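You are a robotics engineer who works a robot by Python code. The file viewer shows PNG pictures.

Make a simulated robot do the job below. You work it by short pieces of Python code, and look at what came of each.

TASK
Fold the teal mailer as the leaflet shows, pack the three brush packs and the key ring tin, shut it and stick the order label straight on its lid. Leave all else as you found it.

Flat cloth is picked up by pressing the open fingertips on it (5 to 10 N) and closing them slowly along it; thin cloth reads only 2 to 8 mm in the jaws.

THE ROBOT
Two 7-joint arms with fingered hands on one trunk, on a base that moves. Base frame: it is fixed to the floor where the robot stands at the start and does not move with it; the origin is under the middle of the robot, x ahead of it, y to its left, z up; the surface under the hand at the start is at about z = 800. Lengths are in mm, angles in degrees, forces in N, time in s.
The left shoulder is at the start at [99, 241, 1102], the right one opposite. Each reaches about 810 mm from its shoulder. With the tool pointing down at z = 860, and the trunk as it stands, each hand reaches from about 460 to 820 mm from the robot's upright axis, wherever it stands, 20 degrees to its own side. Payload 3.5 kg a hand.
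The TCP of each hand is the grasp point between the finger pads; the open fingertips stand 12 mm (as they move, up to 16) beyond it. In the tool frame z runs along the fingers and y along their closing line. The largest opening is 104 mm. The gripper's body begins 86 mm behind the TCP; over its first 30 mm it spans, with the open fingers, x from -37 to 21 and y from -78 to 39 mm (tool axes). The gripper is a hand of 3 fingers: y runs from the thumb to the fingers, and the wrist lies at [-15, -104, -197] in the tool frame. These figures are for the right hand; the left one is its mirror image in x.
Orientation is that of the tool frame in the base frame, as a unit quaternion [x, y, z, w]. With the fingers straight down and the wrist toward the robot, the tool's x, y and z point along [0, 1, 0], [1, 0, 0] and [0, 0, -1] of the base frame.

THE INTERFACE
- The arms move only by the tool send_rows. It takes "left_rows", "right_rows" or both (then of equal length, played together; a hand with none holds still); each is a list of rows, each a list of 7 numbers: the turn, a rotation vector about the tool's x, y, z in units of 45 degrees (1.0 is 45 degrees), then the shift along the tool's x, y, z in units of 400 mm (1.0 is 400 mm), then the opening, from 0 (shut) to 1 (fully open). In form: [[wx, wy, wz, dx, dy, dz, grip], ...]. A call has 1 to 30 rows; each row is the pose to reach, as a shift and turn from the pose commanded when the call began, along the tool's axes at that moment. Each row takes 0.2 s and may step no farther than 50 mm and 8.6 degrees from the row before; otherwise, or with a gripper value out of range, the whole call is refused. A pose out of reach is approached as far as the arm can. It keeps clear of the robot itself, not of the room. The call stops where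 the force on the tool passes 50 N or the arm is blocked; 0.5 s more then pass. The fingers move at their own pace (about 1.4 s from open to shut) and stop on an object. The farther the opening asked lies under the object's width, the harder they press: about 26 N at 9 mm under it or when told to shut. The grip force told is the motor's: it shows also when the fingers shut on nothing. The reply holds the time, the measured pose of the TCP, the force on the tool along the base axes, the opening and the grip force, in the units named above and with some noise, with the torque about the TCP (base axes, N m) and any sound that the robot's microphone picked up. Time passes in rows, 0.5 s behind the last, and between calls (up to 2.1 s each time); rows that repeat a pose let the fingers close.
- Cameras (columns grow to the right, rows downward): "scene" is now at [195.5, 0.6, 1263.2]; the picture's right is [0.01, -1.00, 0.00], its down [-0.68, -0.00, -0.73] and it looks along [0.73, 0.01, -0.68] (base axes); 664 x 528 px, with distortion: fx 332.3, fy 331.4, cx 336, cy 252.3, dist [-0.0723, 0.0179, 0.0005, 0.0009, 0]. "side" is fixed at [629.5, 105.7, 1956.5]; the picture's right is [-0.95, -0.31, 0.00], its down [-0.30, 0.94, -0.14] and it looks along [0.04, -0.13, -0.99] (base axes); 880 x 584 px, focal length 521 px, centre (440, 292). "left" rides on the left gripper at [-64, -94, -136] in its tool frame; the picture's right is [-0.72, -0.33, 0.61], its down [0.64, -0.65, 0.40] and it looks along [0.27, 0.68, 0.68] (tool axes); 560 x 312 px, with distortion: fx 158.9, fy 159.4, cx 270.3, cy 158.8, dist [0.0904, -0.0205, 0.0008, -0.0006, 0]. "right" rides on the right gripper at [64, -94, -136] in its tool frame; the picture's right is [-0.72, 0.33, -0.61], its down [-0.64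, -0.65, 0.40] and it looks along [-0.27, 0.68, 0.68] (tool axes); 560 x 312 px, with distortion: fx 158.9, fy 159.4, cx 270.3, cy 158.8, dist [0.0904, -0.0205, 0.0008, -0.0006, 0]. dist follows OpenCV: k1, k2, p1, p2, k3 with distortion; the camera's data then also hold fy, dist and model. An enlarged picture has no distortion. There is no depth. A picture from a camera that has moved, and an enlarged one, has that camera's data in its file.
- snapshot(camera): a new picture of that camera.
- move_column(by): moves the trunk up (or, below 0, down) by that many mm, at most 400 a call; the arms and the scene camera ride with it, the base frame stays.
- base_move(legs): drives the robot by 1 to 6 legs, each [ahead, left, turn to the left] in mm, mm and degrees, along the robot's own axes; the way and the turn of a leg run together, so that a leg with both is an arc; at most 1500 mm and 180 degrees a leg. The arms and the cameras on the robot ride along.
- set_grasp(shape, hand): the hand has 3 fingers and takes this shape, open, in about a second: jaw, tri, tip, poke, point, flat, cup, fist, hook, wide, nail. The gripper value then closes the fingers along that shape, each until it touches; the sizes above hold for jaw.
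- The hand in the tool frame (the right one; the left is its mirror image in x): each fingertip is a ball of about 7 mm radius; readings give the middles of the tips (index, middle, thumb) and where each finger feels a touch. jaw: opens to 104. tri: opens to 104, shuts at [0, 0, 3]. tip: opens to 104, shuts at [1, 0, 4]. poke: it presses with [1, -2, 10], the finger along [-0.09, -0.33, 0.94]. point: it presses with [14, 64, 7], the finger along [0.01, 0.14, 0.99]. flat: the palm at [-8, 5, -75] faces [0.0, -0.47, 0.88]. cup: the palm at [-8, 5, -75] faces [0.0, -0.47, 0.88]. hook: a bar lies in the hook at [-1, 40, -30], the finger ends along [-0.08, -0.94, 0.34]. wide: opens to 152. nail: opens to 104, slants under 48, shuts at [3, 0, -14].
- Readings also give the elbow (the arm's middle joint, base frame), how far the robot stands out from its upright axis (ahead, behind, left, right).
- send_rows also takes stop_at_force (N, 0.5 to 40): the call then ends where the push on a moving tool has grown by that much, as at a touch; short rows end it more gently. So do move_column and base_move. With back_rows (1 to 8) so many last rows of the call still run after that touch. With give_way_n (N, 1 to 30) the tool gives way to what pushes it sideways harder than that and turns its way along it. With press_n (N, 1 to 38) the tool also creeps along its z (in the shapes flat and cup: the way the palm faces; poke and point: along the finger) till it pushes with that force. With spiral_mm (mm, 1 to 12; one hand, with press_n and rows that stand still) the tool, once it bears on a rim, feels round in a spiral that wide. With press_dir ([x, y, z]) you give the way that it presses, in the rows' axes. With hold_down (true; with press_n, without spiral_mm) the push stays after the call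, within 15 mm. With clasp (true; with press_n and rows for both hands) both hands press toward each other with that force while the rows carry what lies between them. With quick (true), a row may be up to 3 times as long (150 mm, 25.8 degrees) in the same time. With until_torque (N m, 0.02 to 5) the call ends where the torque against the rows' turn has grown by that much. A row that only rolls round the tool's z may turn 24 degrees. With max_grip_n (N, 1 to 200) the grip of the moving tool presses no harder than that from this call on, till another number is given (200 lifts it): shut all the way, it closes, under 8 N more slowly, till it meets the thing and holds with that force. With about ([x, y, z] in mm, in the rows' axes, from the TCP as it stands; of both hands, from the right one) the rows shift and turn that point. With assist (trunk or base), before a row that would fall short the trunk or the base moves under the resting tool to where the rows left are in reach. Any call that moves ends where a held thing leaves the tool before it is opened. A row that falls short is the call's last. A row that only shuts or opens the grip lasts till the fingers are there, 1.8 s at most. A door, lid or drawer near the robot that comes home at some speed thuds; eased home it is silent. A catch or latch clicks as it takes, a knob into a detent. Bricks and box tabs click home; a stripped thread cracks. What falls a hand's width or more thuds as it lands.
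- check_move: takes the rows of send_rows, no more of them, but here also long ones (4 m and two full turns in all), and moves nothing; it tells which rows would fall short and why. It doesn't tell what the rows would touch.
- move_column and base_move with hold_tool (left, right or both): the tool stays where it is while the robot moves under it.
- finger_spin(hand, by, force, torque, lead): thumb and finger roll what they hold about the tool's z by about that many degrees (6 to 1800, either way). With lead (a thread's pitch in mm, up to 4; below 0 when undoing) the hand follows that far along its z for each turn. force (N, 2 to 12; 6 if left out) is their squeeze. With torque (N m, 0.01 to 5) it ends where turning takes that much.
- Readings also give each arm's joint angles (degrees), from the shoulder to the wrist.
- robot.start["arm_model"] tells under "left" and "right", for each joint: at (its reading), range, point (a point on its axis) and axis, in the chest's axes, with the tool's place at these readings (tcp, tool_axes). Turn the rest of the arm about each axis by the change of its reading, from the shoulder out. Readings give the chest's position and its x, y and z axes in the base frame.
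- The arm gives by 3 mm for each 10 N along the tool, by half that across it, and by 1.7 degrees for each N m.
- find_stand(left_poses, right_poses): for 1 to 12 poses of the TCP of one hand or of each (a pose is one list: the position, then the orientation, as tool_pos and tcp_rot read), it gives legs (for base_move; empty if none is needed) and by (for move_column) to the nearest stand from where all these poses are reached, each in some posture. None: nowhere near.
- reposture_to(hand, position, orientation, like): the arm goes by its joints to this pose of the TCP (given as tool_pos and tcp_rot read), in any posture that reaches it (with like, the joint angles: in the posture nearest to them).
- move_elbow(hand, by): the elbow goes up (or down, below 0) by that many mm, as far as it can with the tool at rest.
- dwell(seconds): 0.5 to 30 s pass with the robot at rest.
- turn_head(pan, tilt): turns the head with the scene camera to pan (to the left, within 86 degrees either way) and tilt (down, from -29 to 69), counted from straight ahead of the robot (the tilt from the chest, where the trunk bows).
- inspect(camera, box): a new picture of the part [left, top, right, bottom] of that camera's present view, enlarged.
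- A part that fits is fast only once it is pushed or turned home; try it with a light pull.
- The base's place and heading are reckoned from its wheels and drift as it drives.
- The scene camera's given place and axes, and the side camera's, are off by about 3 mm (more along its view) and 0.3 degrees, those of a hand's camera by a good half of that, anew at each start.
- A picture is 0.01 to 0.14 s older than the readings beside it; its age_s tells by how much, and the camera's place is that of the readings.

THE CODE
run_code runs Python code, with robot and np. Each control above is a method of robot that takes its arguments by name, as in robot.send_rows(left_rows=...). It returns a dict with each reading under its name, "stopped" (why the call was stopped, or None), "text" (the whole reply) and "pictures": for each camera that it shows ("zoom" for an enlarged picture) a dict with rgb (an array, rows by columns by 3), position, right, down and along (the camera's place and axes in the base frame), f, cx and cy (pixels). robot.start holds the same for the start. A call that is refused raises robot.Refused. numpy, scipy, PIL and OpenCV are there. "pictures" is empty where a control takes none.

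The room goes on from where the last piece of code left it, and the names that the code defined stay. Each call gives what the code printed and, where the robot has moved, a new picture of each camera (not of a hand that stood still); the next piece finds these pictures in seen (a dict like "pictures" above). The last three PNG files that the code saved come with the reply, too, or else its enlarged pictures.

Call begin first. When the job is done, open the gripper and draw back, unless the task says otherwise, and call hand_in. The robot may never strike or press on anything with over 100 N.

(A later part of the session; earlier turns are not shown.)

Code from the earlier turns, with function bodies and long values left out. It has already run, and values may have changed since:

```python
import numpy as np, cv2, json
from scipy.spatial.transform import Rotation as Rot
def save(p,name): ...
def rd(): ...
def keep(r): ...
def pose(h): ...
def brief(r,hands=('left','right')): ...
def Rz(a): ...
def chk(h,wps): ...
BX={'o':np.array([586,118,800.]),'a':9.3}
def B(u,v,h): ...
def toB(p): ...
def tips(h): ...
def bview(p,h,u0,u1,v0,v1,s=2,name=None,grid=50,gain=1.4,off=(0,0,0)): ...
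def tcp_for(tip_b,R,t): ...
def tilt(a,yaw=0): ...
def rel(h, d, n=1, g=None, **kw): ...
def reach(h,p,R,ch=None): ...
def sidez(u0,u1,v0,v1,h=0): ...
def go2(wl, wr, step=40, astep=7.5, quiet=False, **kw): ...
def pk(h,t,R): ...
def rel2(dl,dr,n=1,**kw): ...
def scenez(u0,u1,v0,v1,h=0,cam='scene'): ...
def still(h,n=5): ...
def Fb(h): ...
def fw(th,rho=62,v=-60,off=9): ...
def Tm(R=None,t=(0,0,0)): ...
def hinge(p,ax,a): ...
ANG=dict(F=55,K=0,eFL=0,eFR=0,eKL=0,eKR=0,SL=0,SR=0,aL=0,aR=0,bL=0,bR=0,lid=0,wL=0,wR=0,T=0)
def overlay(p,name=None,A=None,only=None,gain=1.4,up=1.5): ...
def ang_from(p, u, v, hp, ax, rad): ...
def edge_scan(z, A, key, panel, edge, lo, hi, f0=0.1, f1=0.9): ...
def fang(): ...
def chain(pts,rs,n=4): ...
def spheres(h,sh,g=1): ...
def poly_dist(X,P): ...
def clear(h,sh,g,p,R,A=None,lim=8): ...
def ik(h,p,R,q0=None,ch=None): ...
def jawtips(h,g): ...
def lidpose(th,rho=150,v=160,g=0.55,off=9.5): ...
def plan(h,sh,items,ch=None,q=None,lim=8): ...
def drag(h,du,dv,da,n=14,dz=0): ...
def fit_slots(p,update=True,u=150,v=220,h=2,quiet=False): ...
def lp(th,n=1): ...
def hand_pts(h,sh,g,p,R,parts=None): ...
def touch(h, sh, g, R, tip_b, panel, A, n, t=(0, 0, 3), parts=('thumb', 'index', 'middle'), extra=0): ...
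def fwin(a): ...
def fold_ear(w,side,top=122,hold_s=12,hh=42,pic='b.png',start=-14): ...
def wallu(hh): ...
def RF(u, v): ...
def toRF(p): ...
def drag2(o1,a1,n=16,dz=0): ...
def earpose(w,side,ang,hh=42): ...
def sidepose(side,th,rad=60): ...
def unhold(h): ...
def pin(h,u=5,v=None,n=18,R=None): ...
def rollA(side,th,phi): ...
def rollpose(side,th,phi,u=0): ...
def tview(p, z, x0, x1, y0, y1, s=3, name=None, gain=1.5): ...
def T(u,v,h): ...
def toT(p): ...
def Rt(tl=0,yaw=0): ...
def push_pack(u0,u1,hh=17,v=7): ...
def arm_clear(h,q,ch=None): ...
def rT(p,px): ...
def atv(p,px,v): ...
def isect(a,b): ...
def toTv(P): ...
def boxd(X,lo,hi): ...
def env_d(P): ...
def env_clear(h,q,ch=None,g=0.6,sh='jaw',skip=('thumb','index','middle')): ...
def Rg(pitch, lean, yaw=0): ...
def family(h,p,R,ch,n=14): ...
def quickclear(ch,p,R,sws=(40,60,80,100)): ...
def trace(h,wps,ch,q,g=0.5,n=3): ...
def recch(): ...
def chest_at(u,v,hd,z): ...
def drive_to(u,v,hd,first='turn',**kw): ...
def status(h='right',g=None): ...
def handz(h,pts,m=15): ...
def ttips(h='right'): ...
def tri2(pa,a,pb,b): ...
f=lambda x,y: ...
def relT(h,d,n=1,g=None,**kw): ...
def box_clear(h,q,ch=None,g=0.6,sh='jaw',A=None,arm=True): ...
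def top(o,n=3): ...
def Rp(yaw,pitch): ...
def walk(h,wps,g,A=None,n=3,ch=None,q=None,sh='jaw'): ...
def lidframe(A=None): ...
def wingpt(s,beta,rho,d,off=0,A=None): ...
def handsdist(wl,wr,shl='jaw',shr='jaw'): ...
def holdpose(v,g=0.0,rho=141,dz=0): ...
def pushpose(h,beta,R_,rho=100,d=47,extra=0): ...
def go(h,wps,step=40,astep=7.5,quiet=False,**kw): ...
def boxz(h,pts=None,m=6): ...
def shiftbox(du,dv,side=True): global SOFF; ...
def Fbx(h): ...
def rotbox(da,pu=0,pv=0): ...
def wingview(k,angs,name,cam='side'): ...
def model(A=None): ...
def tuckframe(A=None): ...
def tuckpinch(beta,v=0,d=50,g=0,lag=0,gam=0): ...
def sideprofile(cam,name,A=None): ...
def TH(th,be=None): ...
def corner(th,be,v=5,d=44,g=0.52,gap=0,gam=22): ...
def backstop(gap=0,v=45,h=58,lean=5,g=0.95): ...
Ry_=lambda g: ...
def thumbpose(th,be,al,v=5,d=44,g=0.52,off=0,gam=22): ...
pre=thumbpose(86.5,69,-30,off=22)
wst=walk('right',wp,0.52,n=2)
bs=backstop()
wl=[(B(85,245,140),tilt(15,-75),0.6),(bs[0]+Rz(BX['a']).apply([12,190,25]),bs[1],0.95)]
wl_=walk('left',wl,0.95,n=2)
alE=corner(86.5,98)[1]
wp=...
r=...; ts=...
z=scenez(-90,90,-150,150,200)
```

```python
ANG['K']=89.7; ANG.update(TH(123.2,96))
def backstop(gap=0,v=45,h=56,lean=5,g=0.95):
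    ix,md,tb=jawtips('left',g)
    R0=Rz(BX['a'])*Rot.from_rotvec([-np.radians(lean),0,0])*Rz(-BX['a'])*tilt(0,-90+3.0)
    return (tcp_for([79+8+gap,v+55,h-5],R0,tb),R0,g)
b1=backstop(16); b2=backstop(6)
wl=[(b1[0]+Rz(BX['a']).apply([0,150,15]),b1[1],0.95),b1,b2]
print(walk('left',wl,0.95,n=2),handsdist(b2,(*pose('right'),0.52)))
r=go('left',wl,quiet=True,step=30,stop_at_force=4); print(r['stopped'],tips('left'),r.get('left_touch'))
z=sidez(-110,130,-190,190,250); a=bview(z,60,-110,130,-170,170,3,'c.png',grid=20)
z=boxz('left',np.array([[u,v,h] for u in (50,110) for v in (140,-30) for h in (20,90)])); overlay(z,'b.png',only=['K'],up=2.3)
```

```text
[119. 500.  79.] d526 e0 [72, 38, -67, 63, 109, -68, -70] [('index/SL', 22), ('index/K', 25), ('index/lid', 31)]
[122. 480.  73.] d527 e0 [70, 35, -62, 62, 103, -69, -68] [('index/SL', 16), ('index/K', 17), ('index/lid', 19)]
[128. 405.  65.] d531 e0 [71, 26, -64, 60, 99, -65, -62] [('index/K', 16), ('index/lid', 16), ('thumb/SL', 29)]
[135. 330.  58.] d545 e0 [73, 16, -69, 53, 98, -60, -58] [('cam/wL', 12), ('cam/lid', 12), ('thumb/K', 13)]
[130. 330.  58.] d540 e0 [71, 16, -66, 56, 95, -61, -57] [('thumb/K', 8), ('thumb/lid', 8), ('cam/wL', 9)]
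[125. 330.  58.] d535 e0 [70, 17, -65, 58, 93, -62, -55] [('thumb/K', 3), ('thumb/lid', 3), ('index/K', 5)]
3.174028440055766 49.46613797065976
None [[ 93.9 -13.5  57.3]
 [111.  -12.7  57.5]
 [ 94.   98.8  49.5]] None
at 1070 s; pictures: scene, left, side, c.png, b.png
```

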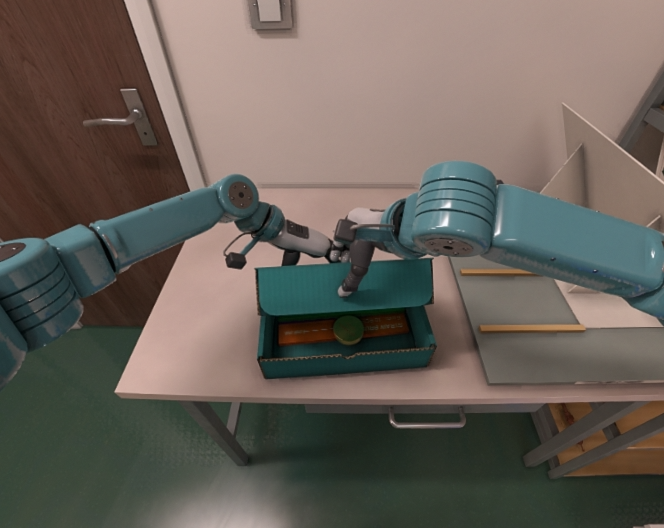

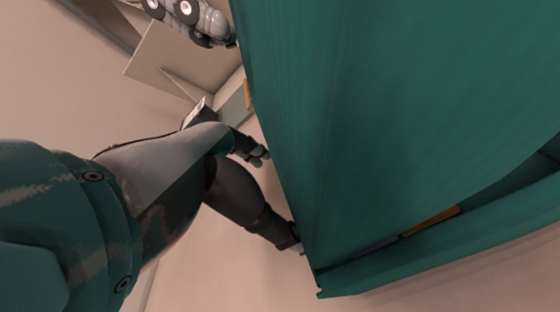

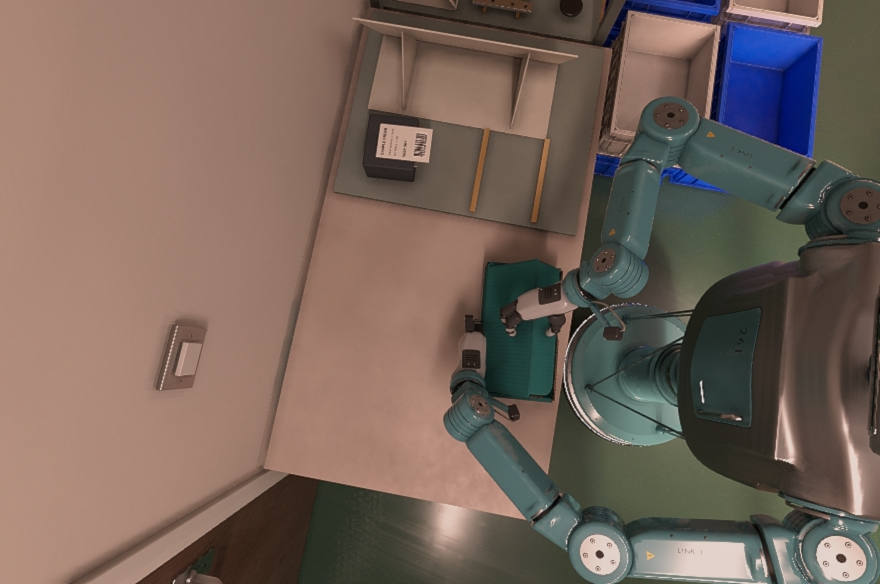

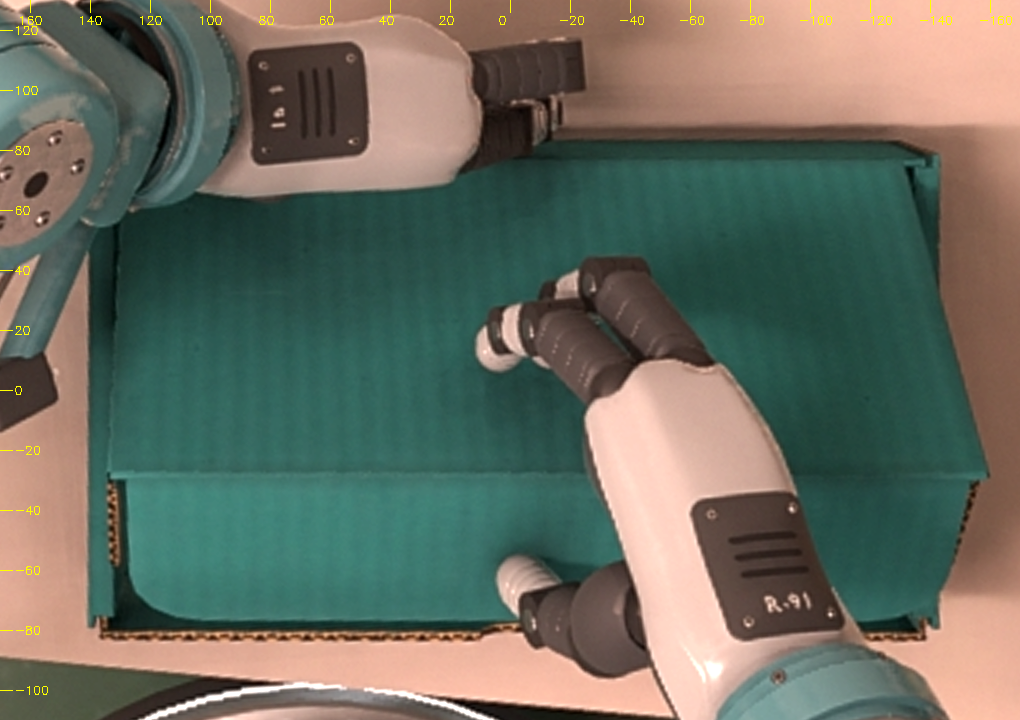

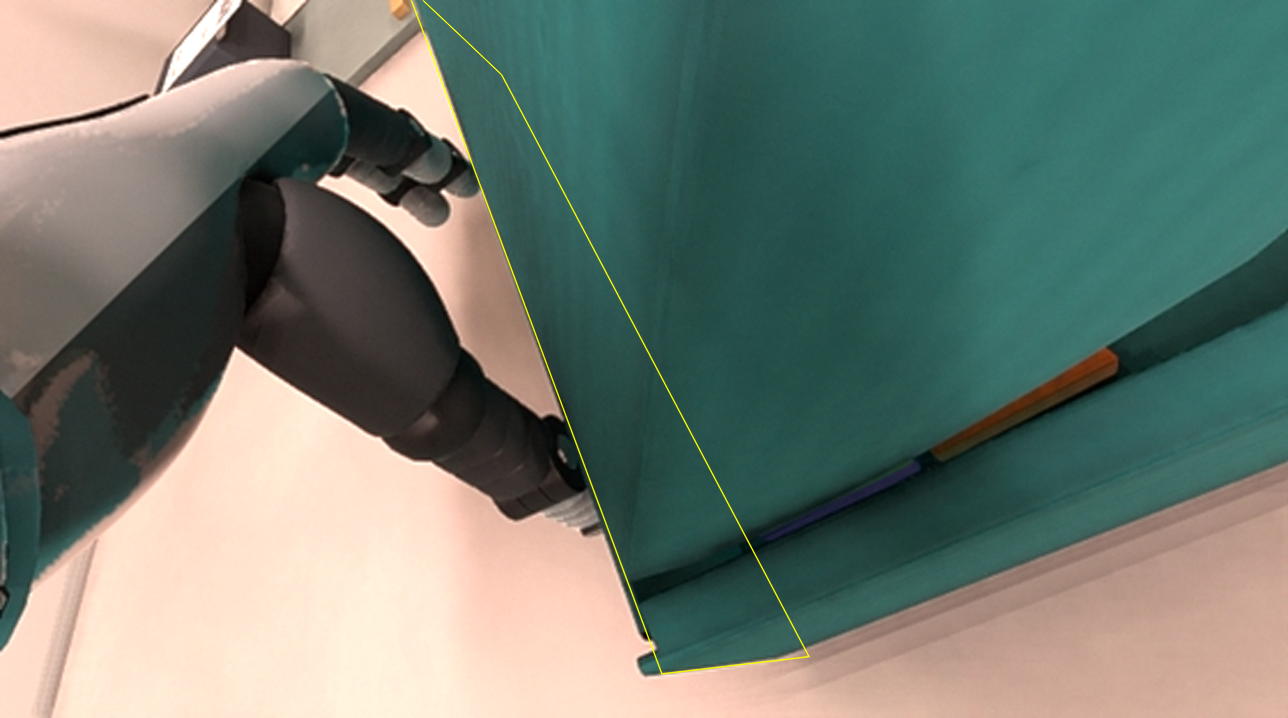

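```python
r=rel('left',[-5.5,0,0],4,stop_at_force=2.5); print(r['stopped'],tips('left'),r.get('left_touch'),Fbx('left'))
print(toB(pose('right')[0]),toB(corner(123,98)[0][0]),toB(corner(126,98)[0][0]))
r=chk('right',[corner(t,100)[0] for t in range(126,161,4)])
for ts in ((126,130,134),(138,142,146)):
    r=go('right',[corner(t,100)[0]+(2,) for t in ts],quiet=True,stop_at_force=8); print(ts[-1],r['stopped'],Fbx('right'),r.get('right_touch'),r['right_gripper_width'],Fbx('left'),r.get('left_touch'))
    if r['stopped']: break
A=TH(ts[-1],100)
z=boxz('right',np.array([[u,v,h] for u in (-90,0) for v in (140,-60) for h in (50,170)])); overlay(z,'b.png',A=A,only=['F','T'],up=2.3)
z=sidez(-110,130,-190,190,250); a=bview(z,75,-110,120,-170,170,3,'c.png',grid=20)
z=scenez(-90,90,-150,150,170); save(z,'a.png')
```

```text
None [[ 86.6 -12.   57.1]
 [103.6 -11.2  57.3]
 [ 87.8 100.4  50. ]] [None, None, [-8.5, -52.6, -22.9]] [ 1.5 -0.4  0.3]
[ -3.4   2.6 181.4] [ -8.    4.1 181.4] [-13.3   4.1 176.8]
every row is in reach
right fingertips at the last pose, as now bent (base frame): [[476.0, -14.0, 931.0], [483.0, -29.0, 926.0], [422.0, -32.0, 891.0]]
134 None [-1.4  0.3  3.5] [None, None, [-2.2, -31.2, 7.1]] 53.4 [ 1.9  1.8 -0.1] [None, None, [-8.9, -52.4, -21.4]]
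146 None [-2.2 -1.3  1.9] [None, None, [-2.0, -30.6, 7.0]] 53.5 [2.1 0.4 0.1] [None, None, [-9.4, -53.4, -20.9]]
at 1078 s; pictures: scene, right, left, side, b.png, c.png, a.png
```

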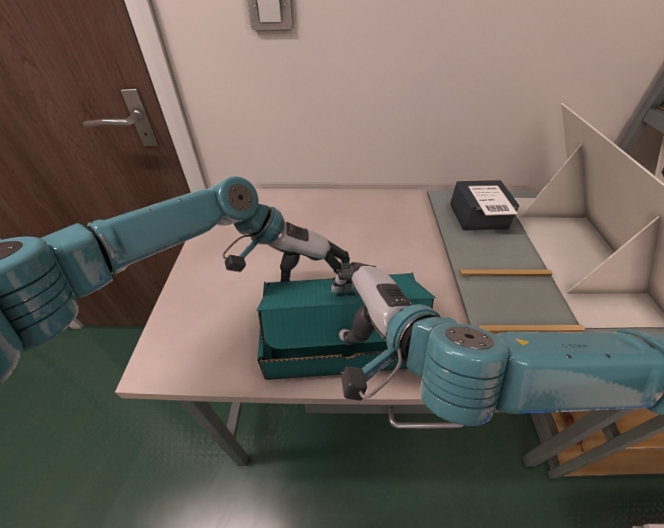

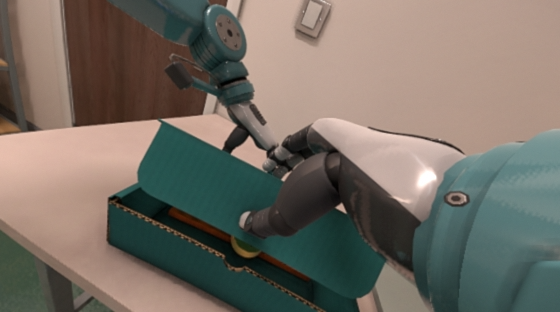

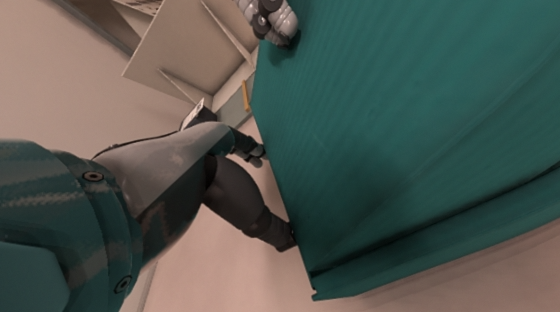

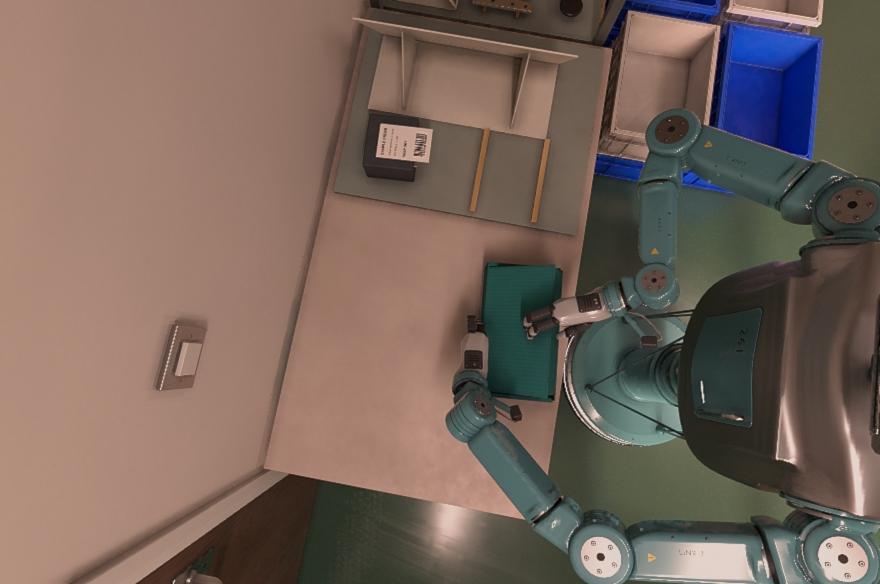

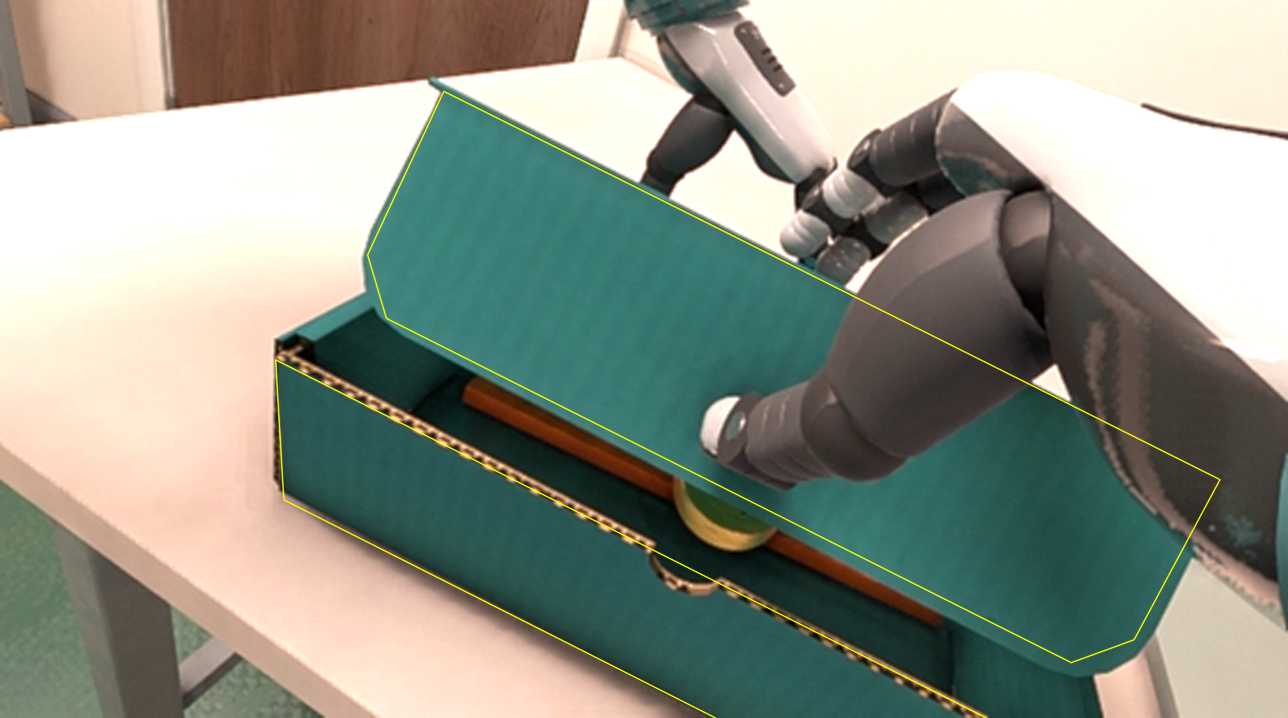

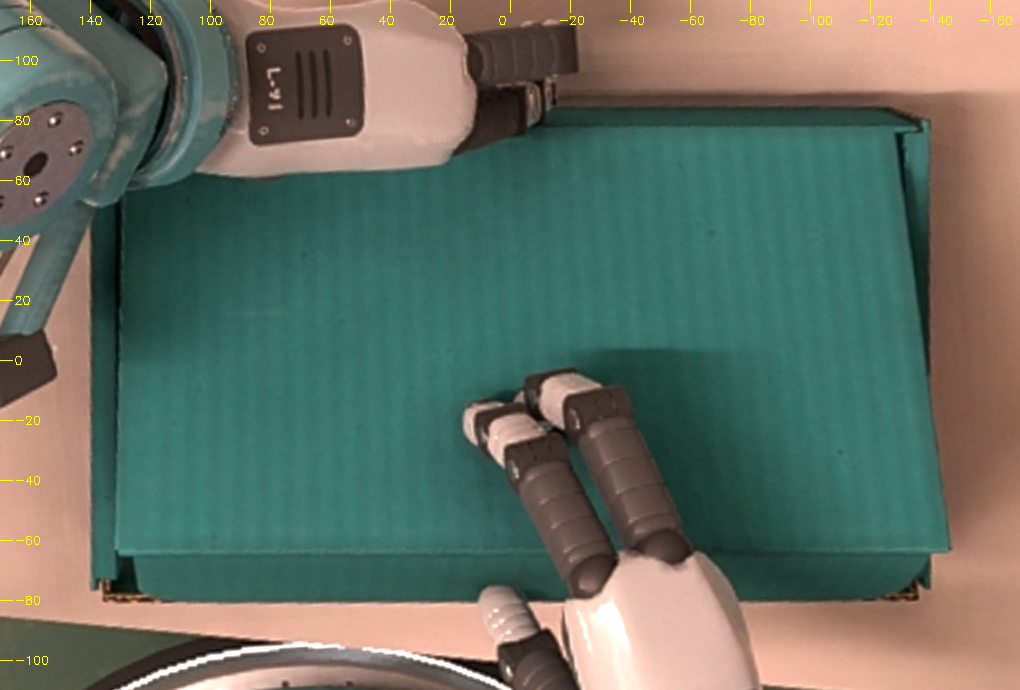

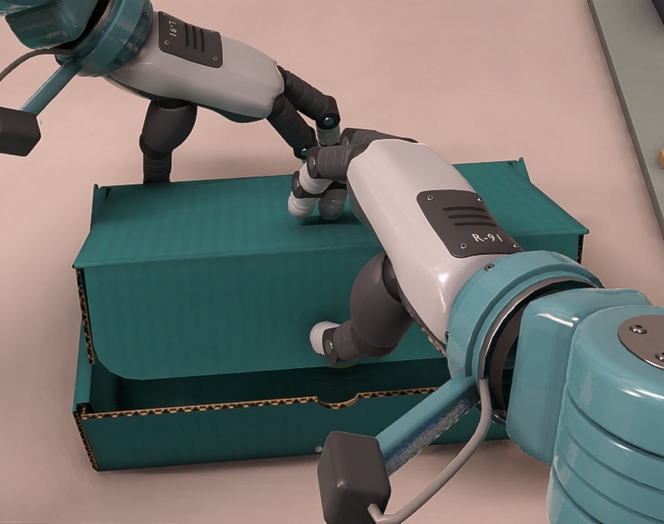

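```python
r=go('right',[corner(t,b)[0]+(2,) for t,b in ((147,103),(149,106),(151.5,106),(154,106))],quiet=True,stop_at_force=7); print(r['stopped'],Fbx('right'),r.get('right_touch'),r['right_gripper_width'],Fbx('left'),r.get('left_touch'),tips('right'))
A=TH(154,106)
z=boxz('right',np.array([[u,v,h] for u in (-90,0) for v in (140,-60) for h in (50,150)])); overlay(z,'b.png',A=A,only=['F','T'],up=2.3)
z=sidez(-110,0,-160,160,150); a=bview(z,75,-110,0,-160,160,4,'c.png',grid=10)
```

```text
None [-3.3 -0.3  2.2] [None, None, [-0.6, -29.7, 7.3]] 53.6 [3.6 0.5 0.4] [None, None, [-8.6, -54.4, -21.9]] [[-12.5  12.1 137.7]
 [-10.2  -3.8 131.8]
 [-72.1   6.3 102.9]]
at 1083 s; pictures: scene, right, side, b.png, c.png
```

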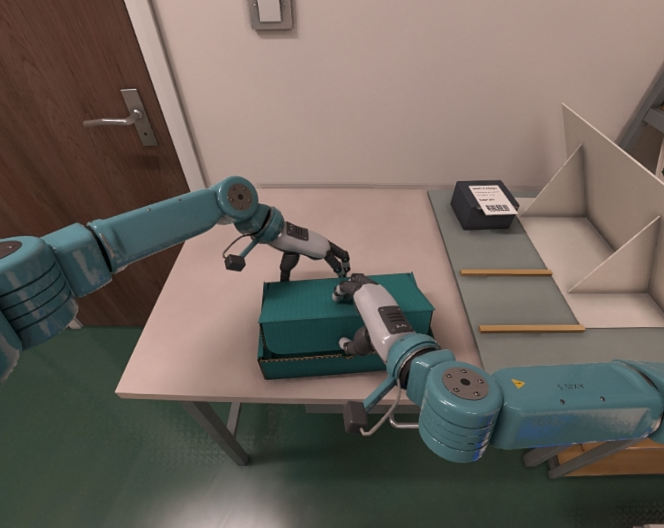

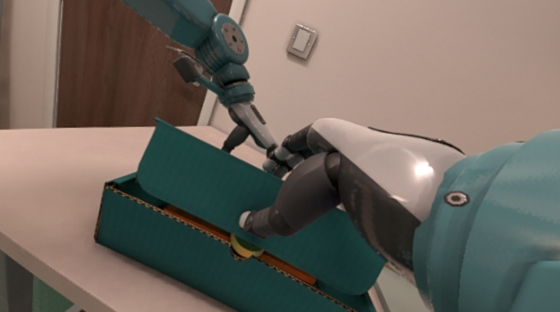

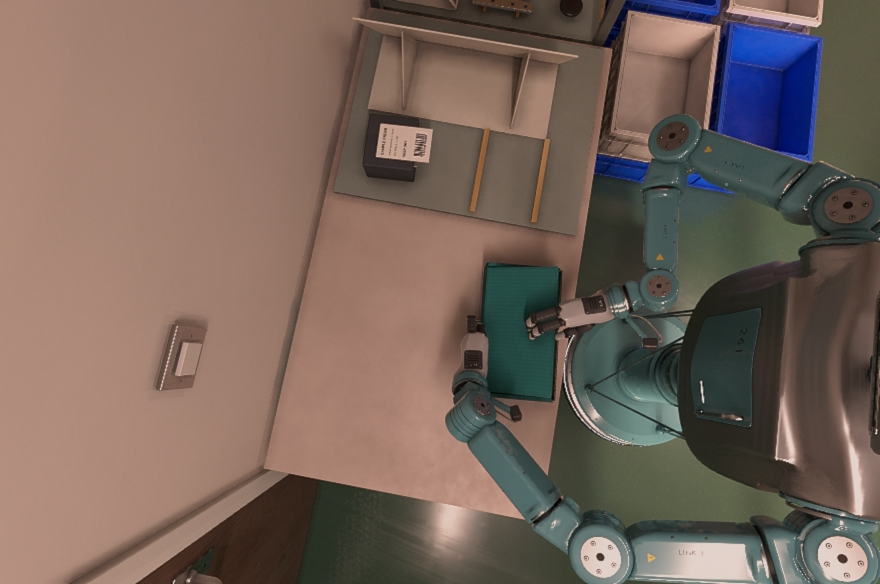

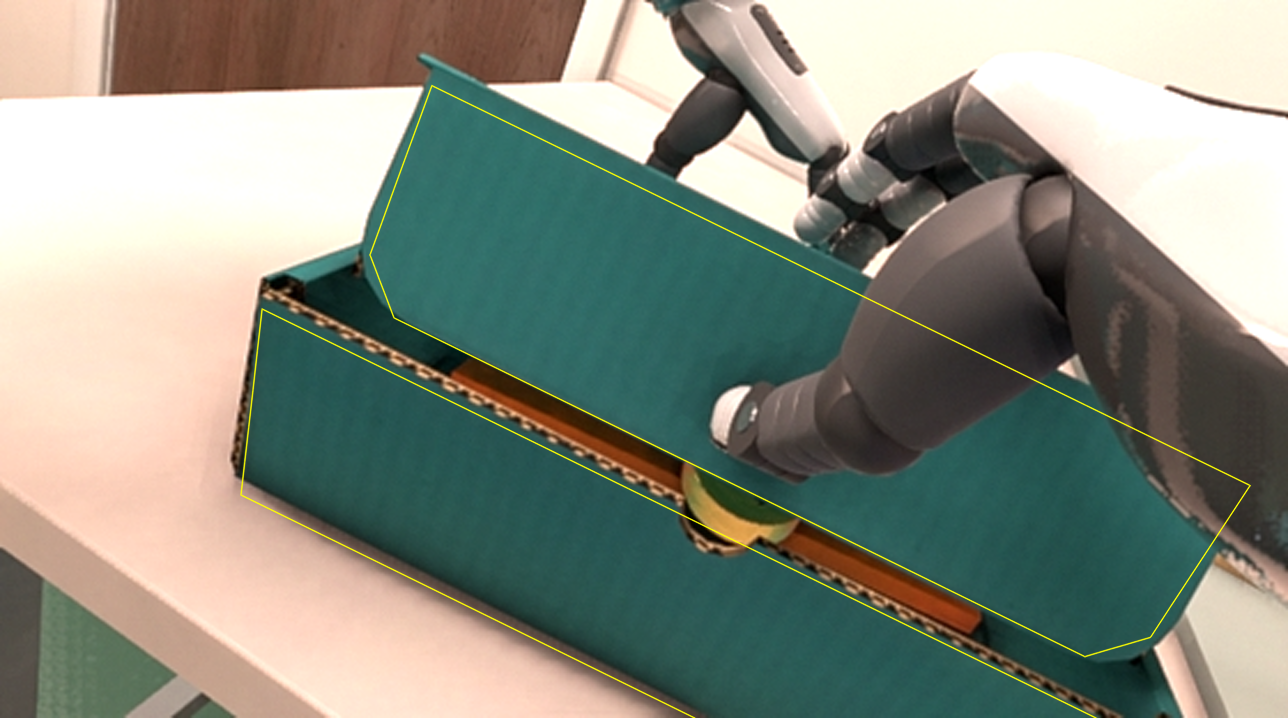

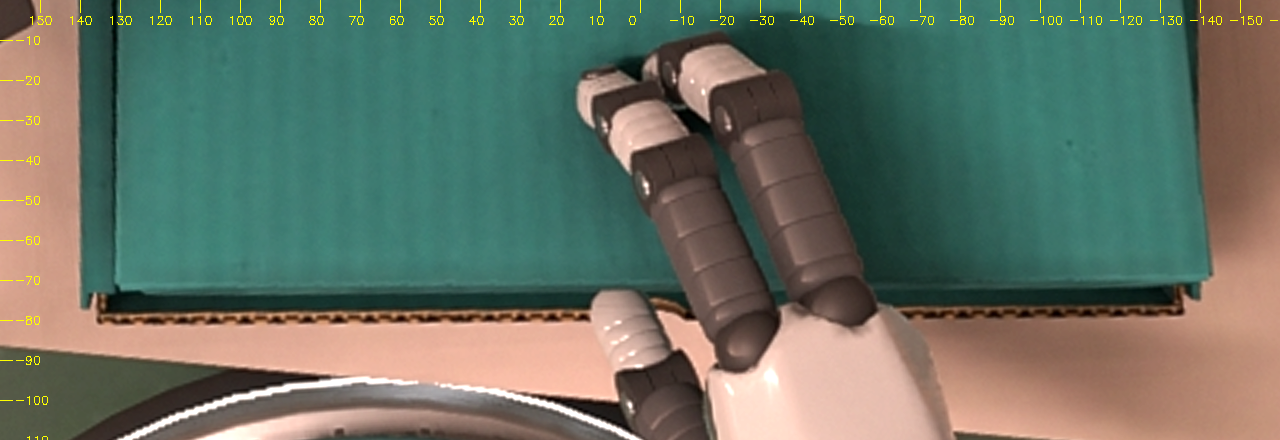

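```python
r=go('right',[corner(t,b)[0]+(2,) for t,b in ((156,105.5),(158,105),(159.7,104.5))],quiet=True,stop_at_force=5); print(r['stopped'],Fbx('right'),r.get('right_touch'),r['right_gripper_width'],Fbx('left'),tips('right'))
A=TH(159.7,104.5)
z=boxz('right',np.array([[u,v,h] for u in (-90,0) for v in (140,-60) for h in (50,150)])); overlay(z,'b.png',A=A,only=['F','T'],up=2.3)
z=sidez(-110,0,-160,160,150); a=bview(z,75,-110,0,-160,160,4,'c.png',grid=10)
```

```text
None [-3.6 -0.2  0.9] [None, None, [-1.6, -30.4, 6.5]] 53.7 [2.  0.1 0.5] [[-19.4  10.3 126.2]
 [-16.5  -5.6 120.8]
 [-74.9   4.2  85.3]]
at 1087 s; pictures: scene, right, side, b.png, c.png
```

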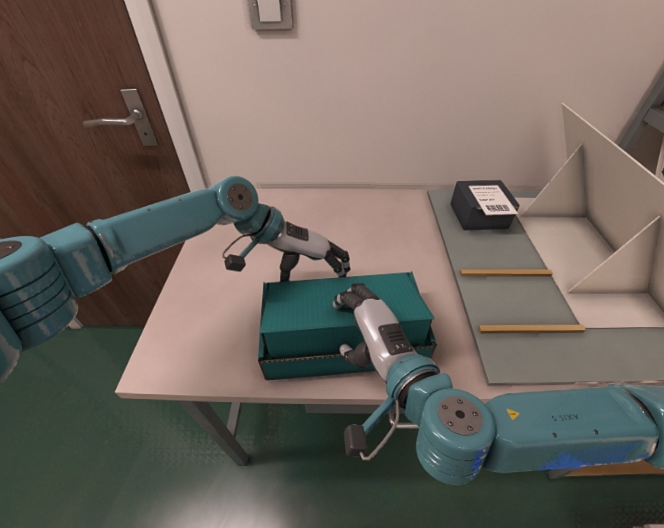

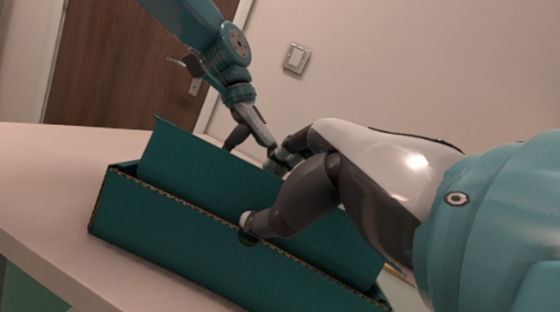

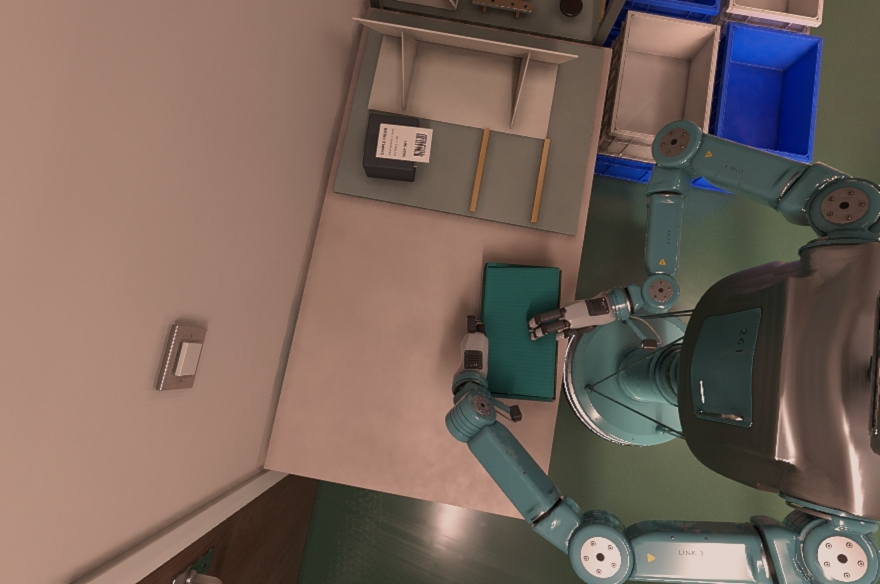

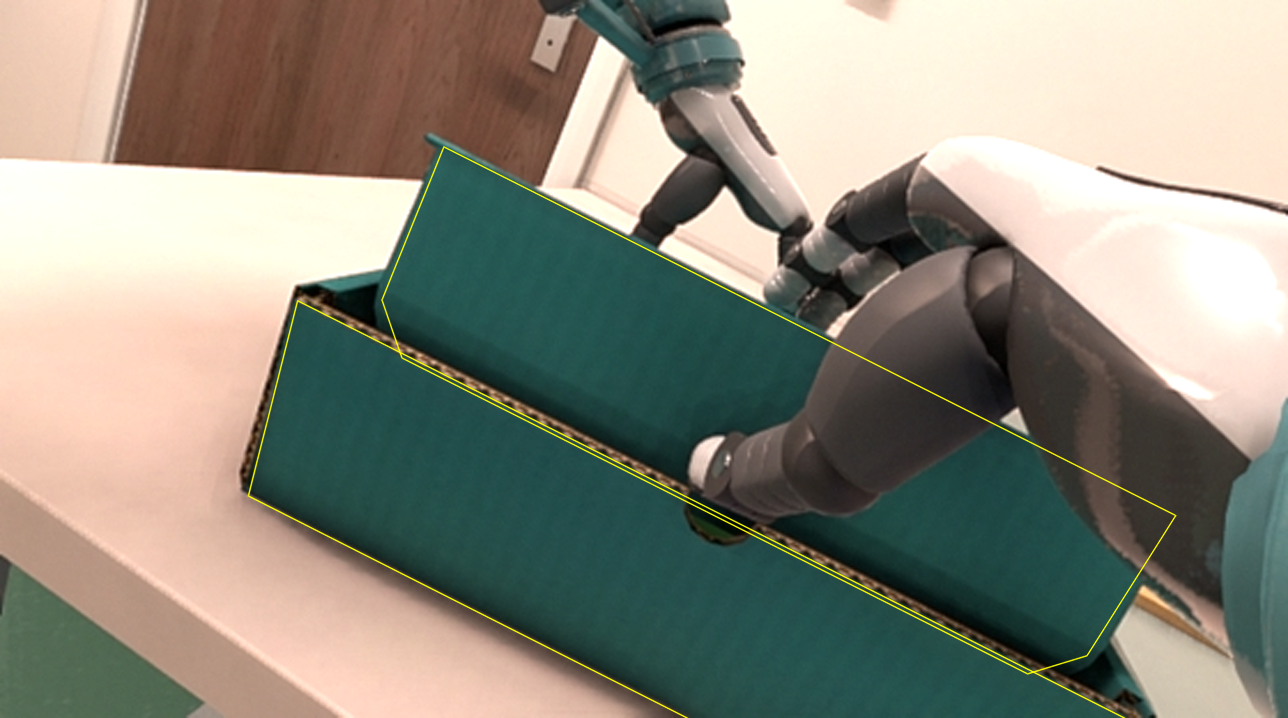

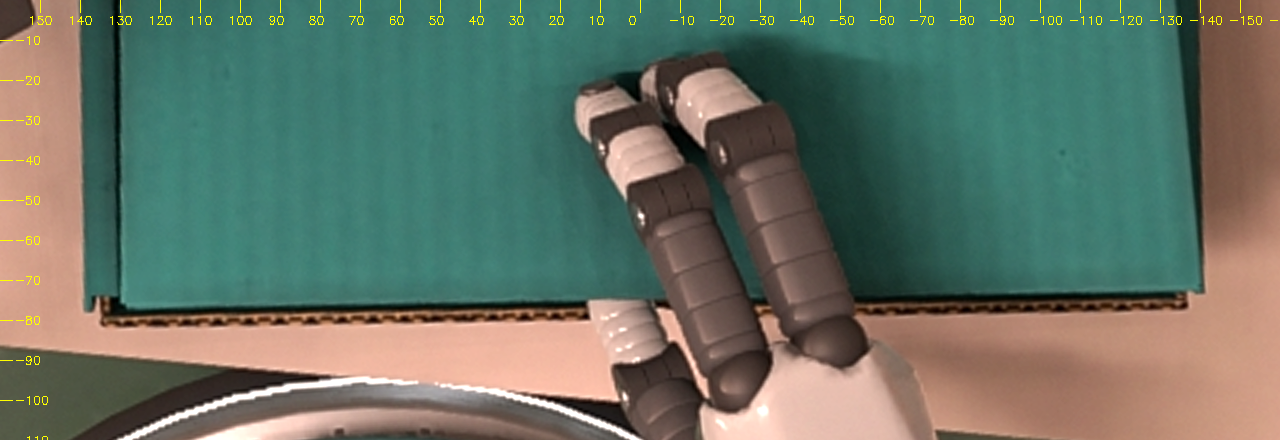

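```python
p_,R_=pose('right'); md=np.array(rd()['right_fingertips'][1]); f0=toB(p_+R_.apply(md)); al0=corner(159.7,104.5)[1]
o,er,nin=lidframe(TH(159.7)); rho=(f0-o)@er; n0=-(f0-o)@nin; print(f0,rho,n0,al0)
def presspose(th,al,n=9):
    o,er,nin=lidframe(TH(th)); R_=tilt(al,0)*Ry_(22); return (tcp_for(o+rho*er-n*nin+[0,f0[1],0],R_,md),R_,0.52)
wp=[presspose(160.2,al0-6,n0)+(2,),presspose(161,al0-14,9)+(2,),presspose(162,al0-24,9)+(2,),presspose(163,5,9)+(2,)]
wp2=[presspose(t,5)+(2,) for t in (167,171,175,178,180)]
r=chk('right',wp+wp2); assert 'every row is in reach' in r['text']
print([np.round(toB(w_[0]+w_[1].apply(jawtips('right',0.52)[2]))).tolist() for w_ in wp+wp2])
r=go('right',wp,quiet=True,stop_at_force=8); print(r['stopped'],Fbx('right'),r.get('right_touch'),Fbx('left'))
z=boxz('right',np.array([[u,v,h] for u in (-90,0) for v in (140,-60) for h in (50,150)])); save(z,'a.png')
if not r['stopped']:
    r=go('right',wp2[:3],quiet=True,stop_at_force=7); print(r['stopped'],Fbx('right'),r.get('right_touch'),Fbx('left'),tips('right'))
    z=boxz('right',np.array([[u,v,h] for u in (-90,0) for v in (140,-60) for h in (50,120)])); save(z,'b.png')
```

```text
[-16.5  -5.6 120.8] 102.86423592035972 7.596271078794449 35.79651565551757
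every row is in reach
right fingertips at the last pose, as now bent (base frame): [[472.0, -16.0, 892.0], [476.0, -31.0, 886.0], [407.0, -36.0, 885.0]]
[[-78.0, 4.0, 91.0], [-82.0, 4.0, 100.0], [-85.0, 4.0, 110.0], [-86.0, 4.0, 117.0], [-89.0, 4.0, 110.0], [-91.0, 4.0, 103.0], [-92.0, 4.0, 96.0], [-93.0, 4.0, 90.0], [-93.0, 4.0, 87.0]]
None [1.1 0.1 1.4] [None, [-15.1, 33.0, 12.2], None] [ 0.2  0.2 -0.1]
None [-0.1 -1.1  2. ] [None, [-14.6, 31.5, 12.7], None] [-0.7  0.2  0. ] [[-27.1  10.9 101.9]
 [-28.4  -3.9  96.4]
 [-95.7   4.8  95.3]]
at 1093 s; pictures: scene, right, left, side, a.png, b.png
```

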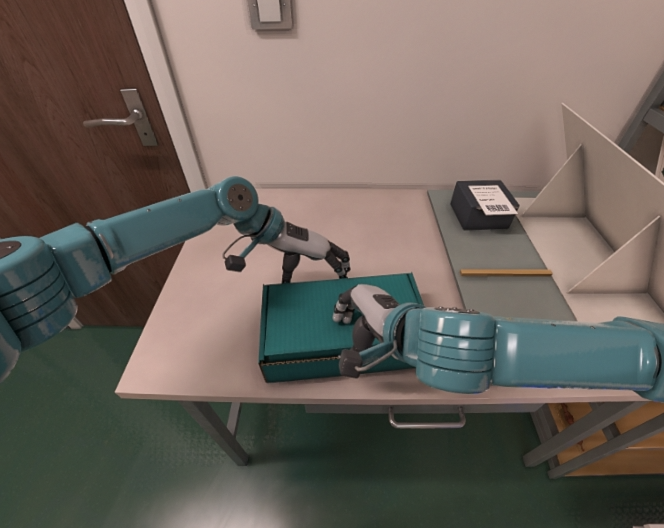

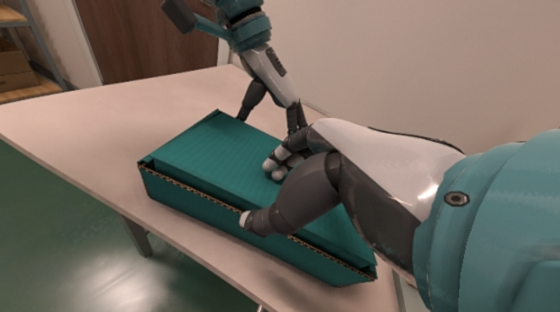

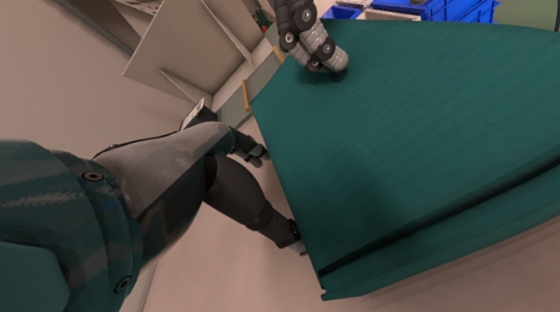

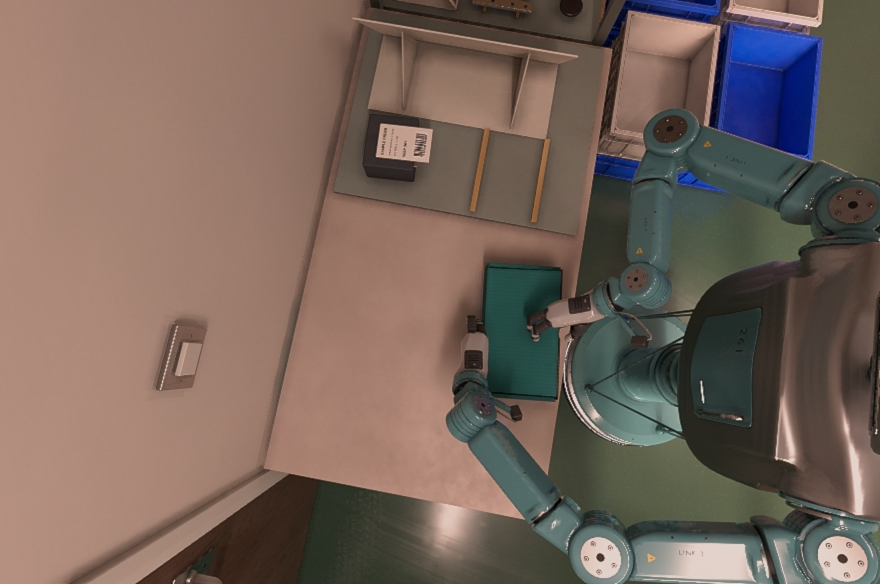

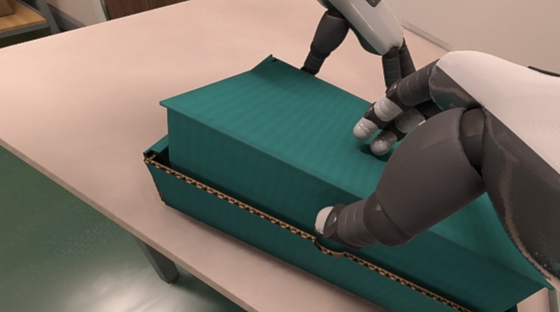

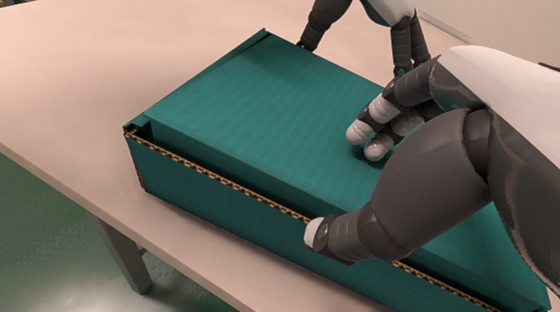

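```python
status()
print(tips('right')); print(tips('left'))
```

```text
TCP [-28.3 275.4 100.7] el [-166. -100.  247.] j [64, 34, -82, 128, 19, -75, 95] F [-0.  -1.1  2. ] [('thumb/table', 78), ('middle/table', 79), ('index/table', 85), ('palm/table', 155)]
[[-27.1  10.9 101.9]
 [-28.4  -3.9  96.4]
 [-95.7   4.8  95.3]]
[[ 88.1 -12.3  57.3]
 [103.8 -11.2  57.3]
 [ 86.2 100.4  49.3]]
at 1093 s; pictures: none, as the robot has not moved
```

```python
for t in (178,180,181.5):
    print(t,np.round(toB(presspose(t,5)[0]),1))
r=go('right',[presspose(t,5)+(2,) for t in (178,180)],stop_at_force=7)
print(tips('right'), Fbx('right'))
```

```text
178 [-59.3   3.2  95.7]
180 [-59.7   3.2  92.1]
181.5 [-59.9   3.2  89.4]
t=1094.5 stop=None
 right p=[439.5 -29.6 892.3] F=[-0.9  0.5  2.6] w=53.7 gf=0.1 y=[0.97, 0.21, 0.09] z=[-0.0, 0.39, -0.92] j=[63, 34, -82, 127, 19, -73, 94]
  right joints allow a turn about the tool's z of: [90.0, -350.0]
[[-24.8  11.   93.5]
 [-24.8  -4.8  87.7]
 [-93.5   5.2  87. ]] [-0.8  0.7  2.6]
at 1094 s; pictures: scene, right, side
```

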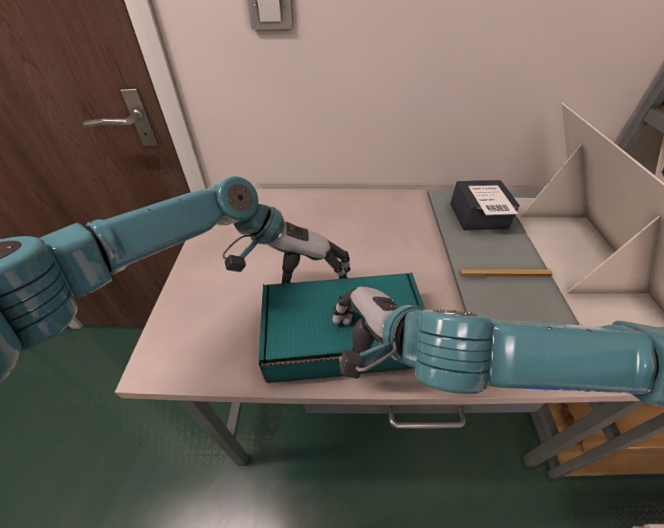

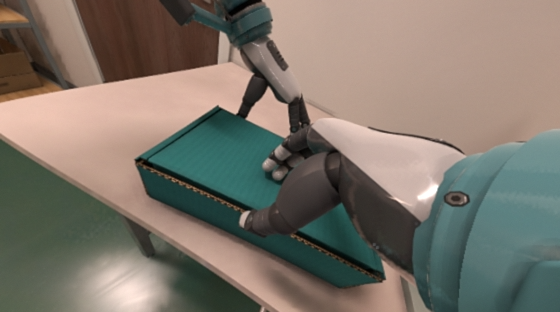

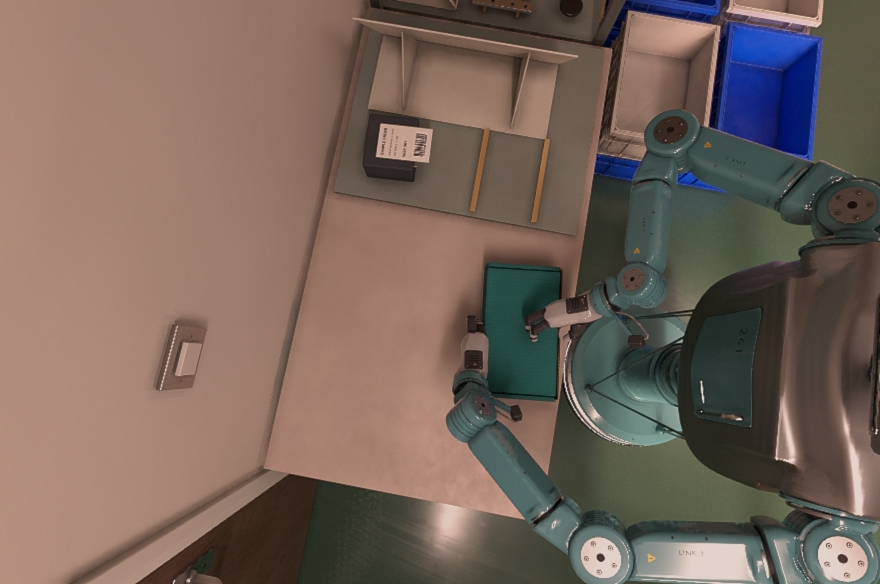

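```python
for i in range(5):
    r=rel('right',[0,0,-1.5],2,stop_at_force=6)
    r=keep(robot.dwell(seconds=0.6))
    F=Fbx('right'); print(np.round(tips('right')[1],1),F,[ (k,r[k]) for k in r if 'sound' in k or 'touch' in k])
    if F[2]>7: break
print(r['text'])
z=boxz('right',[[-85,140,80],[-85,-140,80],[-85,140,0],[-85,-140,0],[80,140,80]]); save(z,'a.png')
```

```text
[-23.6  -3.4  85.5] [-0.2  0.7  0.8] [('right_touch', [None, [-15.7, 34.3, 11.7], None])]
[-25.4  -5.4  85.1] [ 0.5 -0.   2.7] [('right_touch', [None, [-15.2, 32.7, 12.0], None])]
[-23.9  -5.2  83. ] [0.2 0.4 1.6] [('right_touch', [None, [-15.0, 32.3, 12.1], None])]
[-24.   -6.2  82.1] [-0.2  0.5  2.8] [('right_touch', [None, [-15.2, 33.4, 12.1], None])]
[-25.1  -6.7  81.3] [-0.3 -1.1  4.7] [('right_touch', [None, [-15.5, 32.9, 11.4], None])]
t: 1101.3
left_tool_pos: [576.9, 41.3, 856.7]
left_tcp_rot: [0.99, 0.134, 0.005, 0.041]
left_wrist_force: [-0.2, -0.1, 0.7]
left_mean force: [-0.14, -0.03, -0.2]
left_ft_torque: [-0.03, 0.0, 0.01]
left_gripper_width: 95.0
left_grasp_force: 0.1
left_shape: jaw
left_fingertips: [[-5.1, 55.9, 3.8], [10.7, 55.7, 3.8], [-0.9, -57.0, 2.5]]
left_joint angles: [80.0, 20.3, -86.5, 60.0, 111.4, -51.0, -56.8]
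left_elbow: [320.1, 287.9, 1101.2]
right_tool_pos: [439.5, -31.6, 886.2]
right_tcp_rot: [0.61, 0.767, 0.155, -0.124]
right_wrist_force: [-0.1, -1.1, 4.7]
right_mean force: [-0.49, -0.64, 4.24]
right_ft_torque: [-0.03, -0.15, -0.01]
right_gripper_width: 53.5
right_grasp_force: 0.0
right_shape: jaw
right_fingertips: [[5.9, 34.5, 4.4], [-11.0, 34.2, 4.0], [0.0, -34.4, 2.5]]
right_touch: [-, [-15.5, 32.9, 11.4], -]
right_joint angles: [63.1, 35.0, -83.7, 126.7, 17.6, -71.8, 95.3]
right_elbow: [345.3, -423.2, 1041.3]
trunk travel left (down, up): [-287.0, 467.0]
robot x, y, heading: [14.2, -68.7, 6.8]
stands out: [627.0, 240.0, 386.0, 452.0]
chest position: [60.3, -66.3, 1194.4]
chest axes: [[0.9831, 0.1211, -0.1373], [-0.1222, 0.9925, 0.0001], [0.1363, 0.0167, 0.9905]]
head pan, tilt: [-0.1, 45.0]
at 1101 s; pictures: scene, right, side, a.png
```

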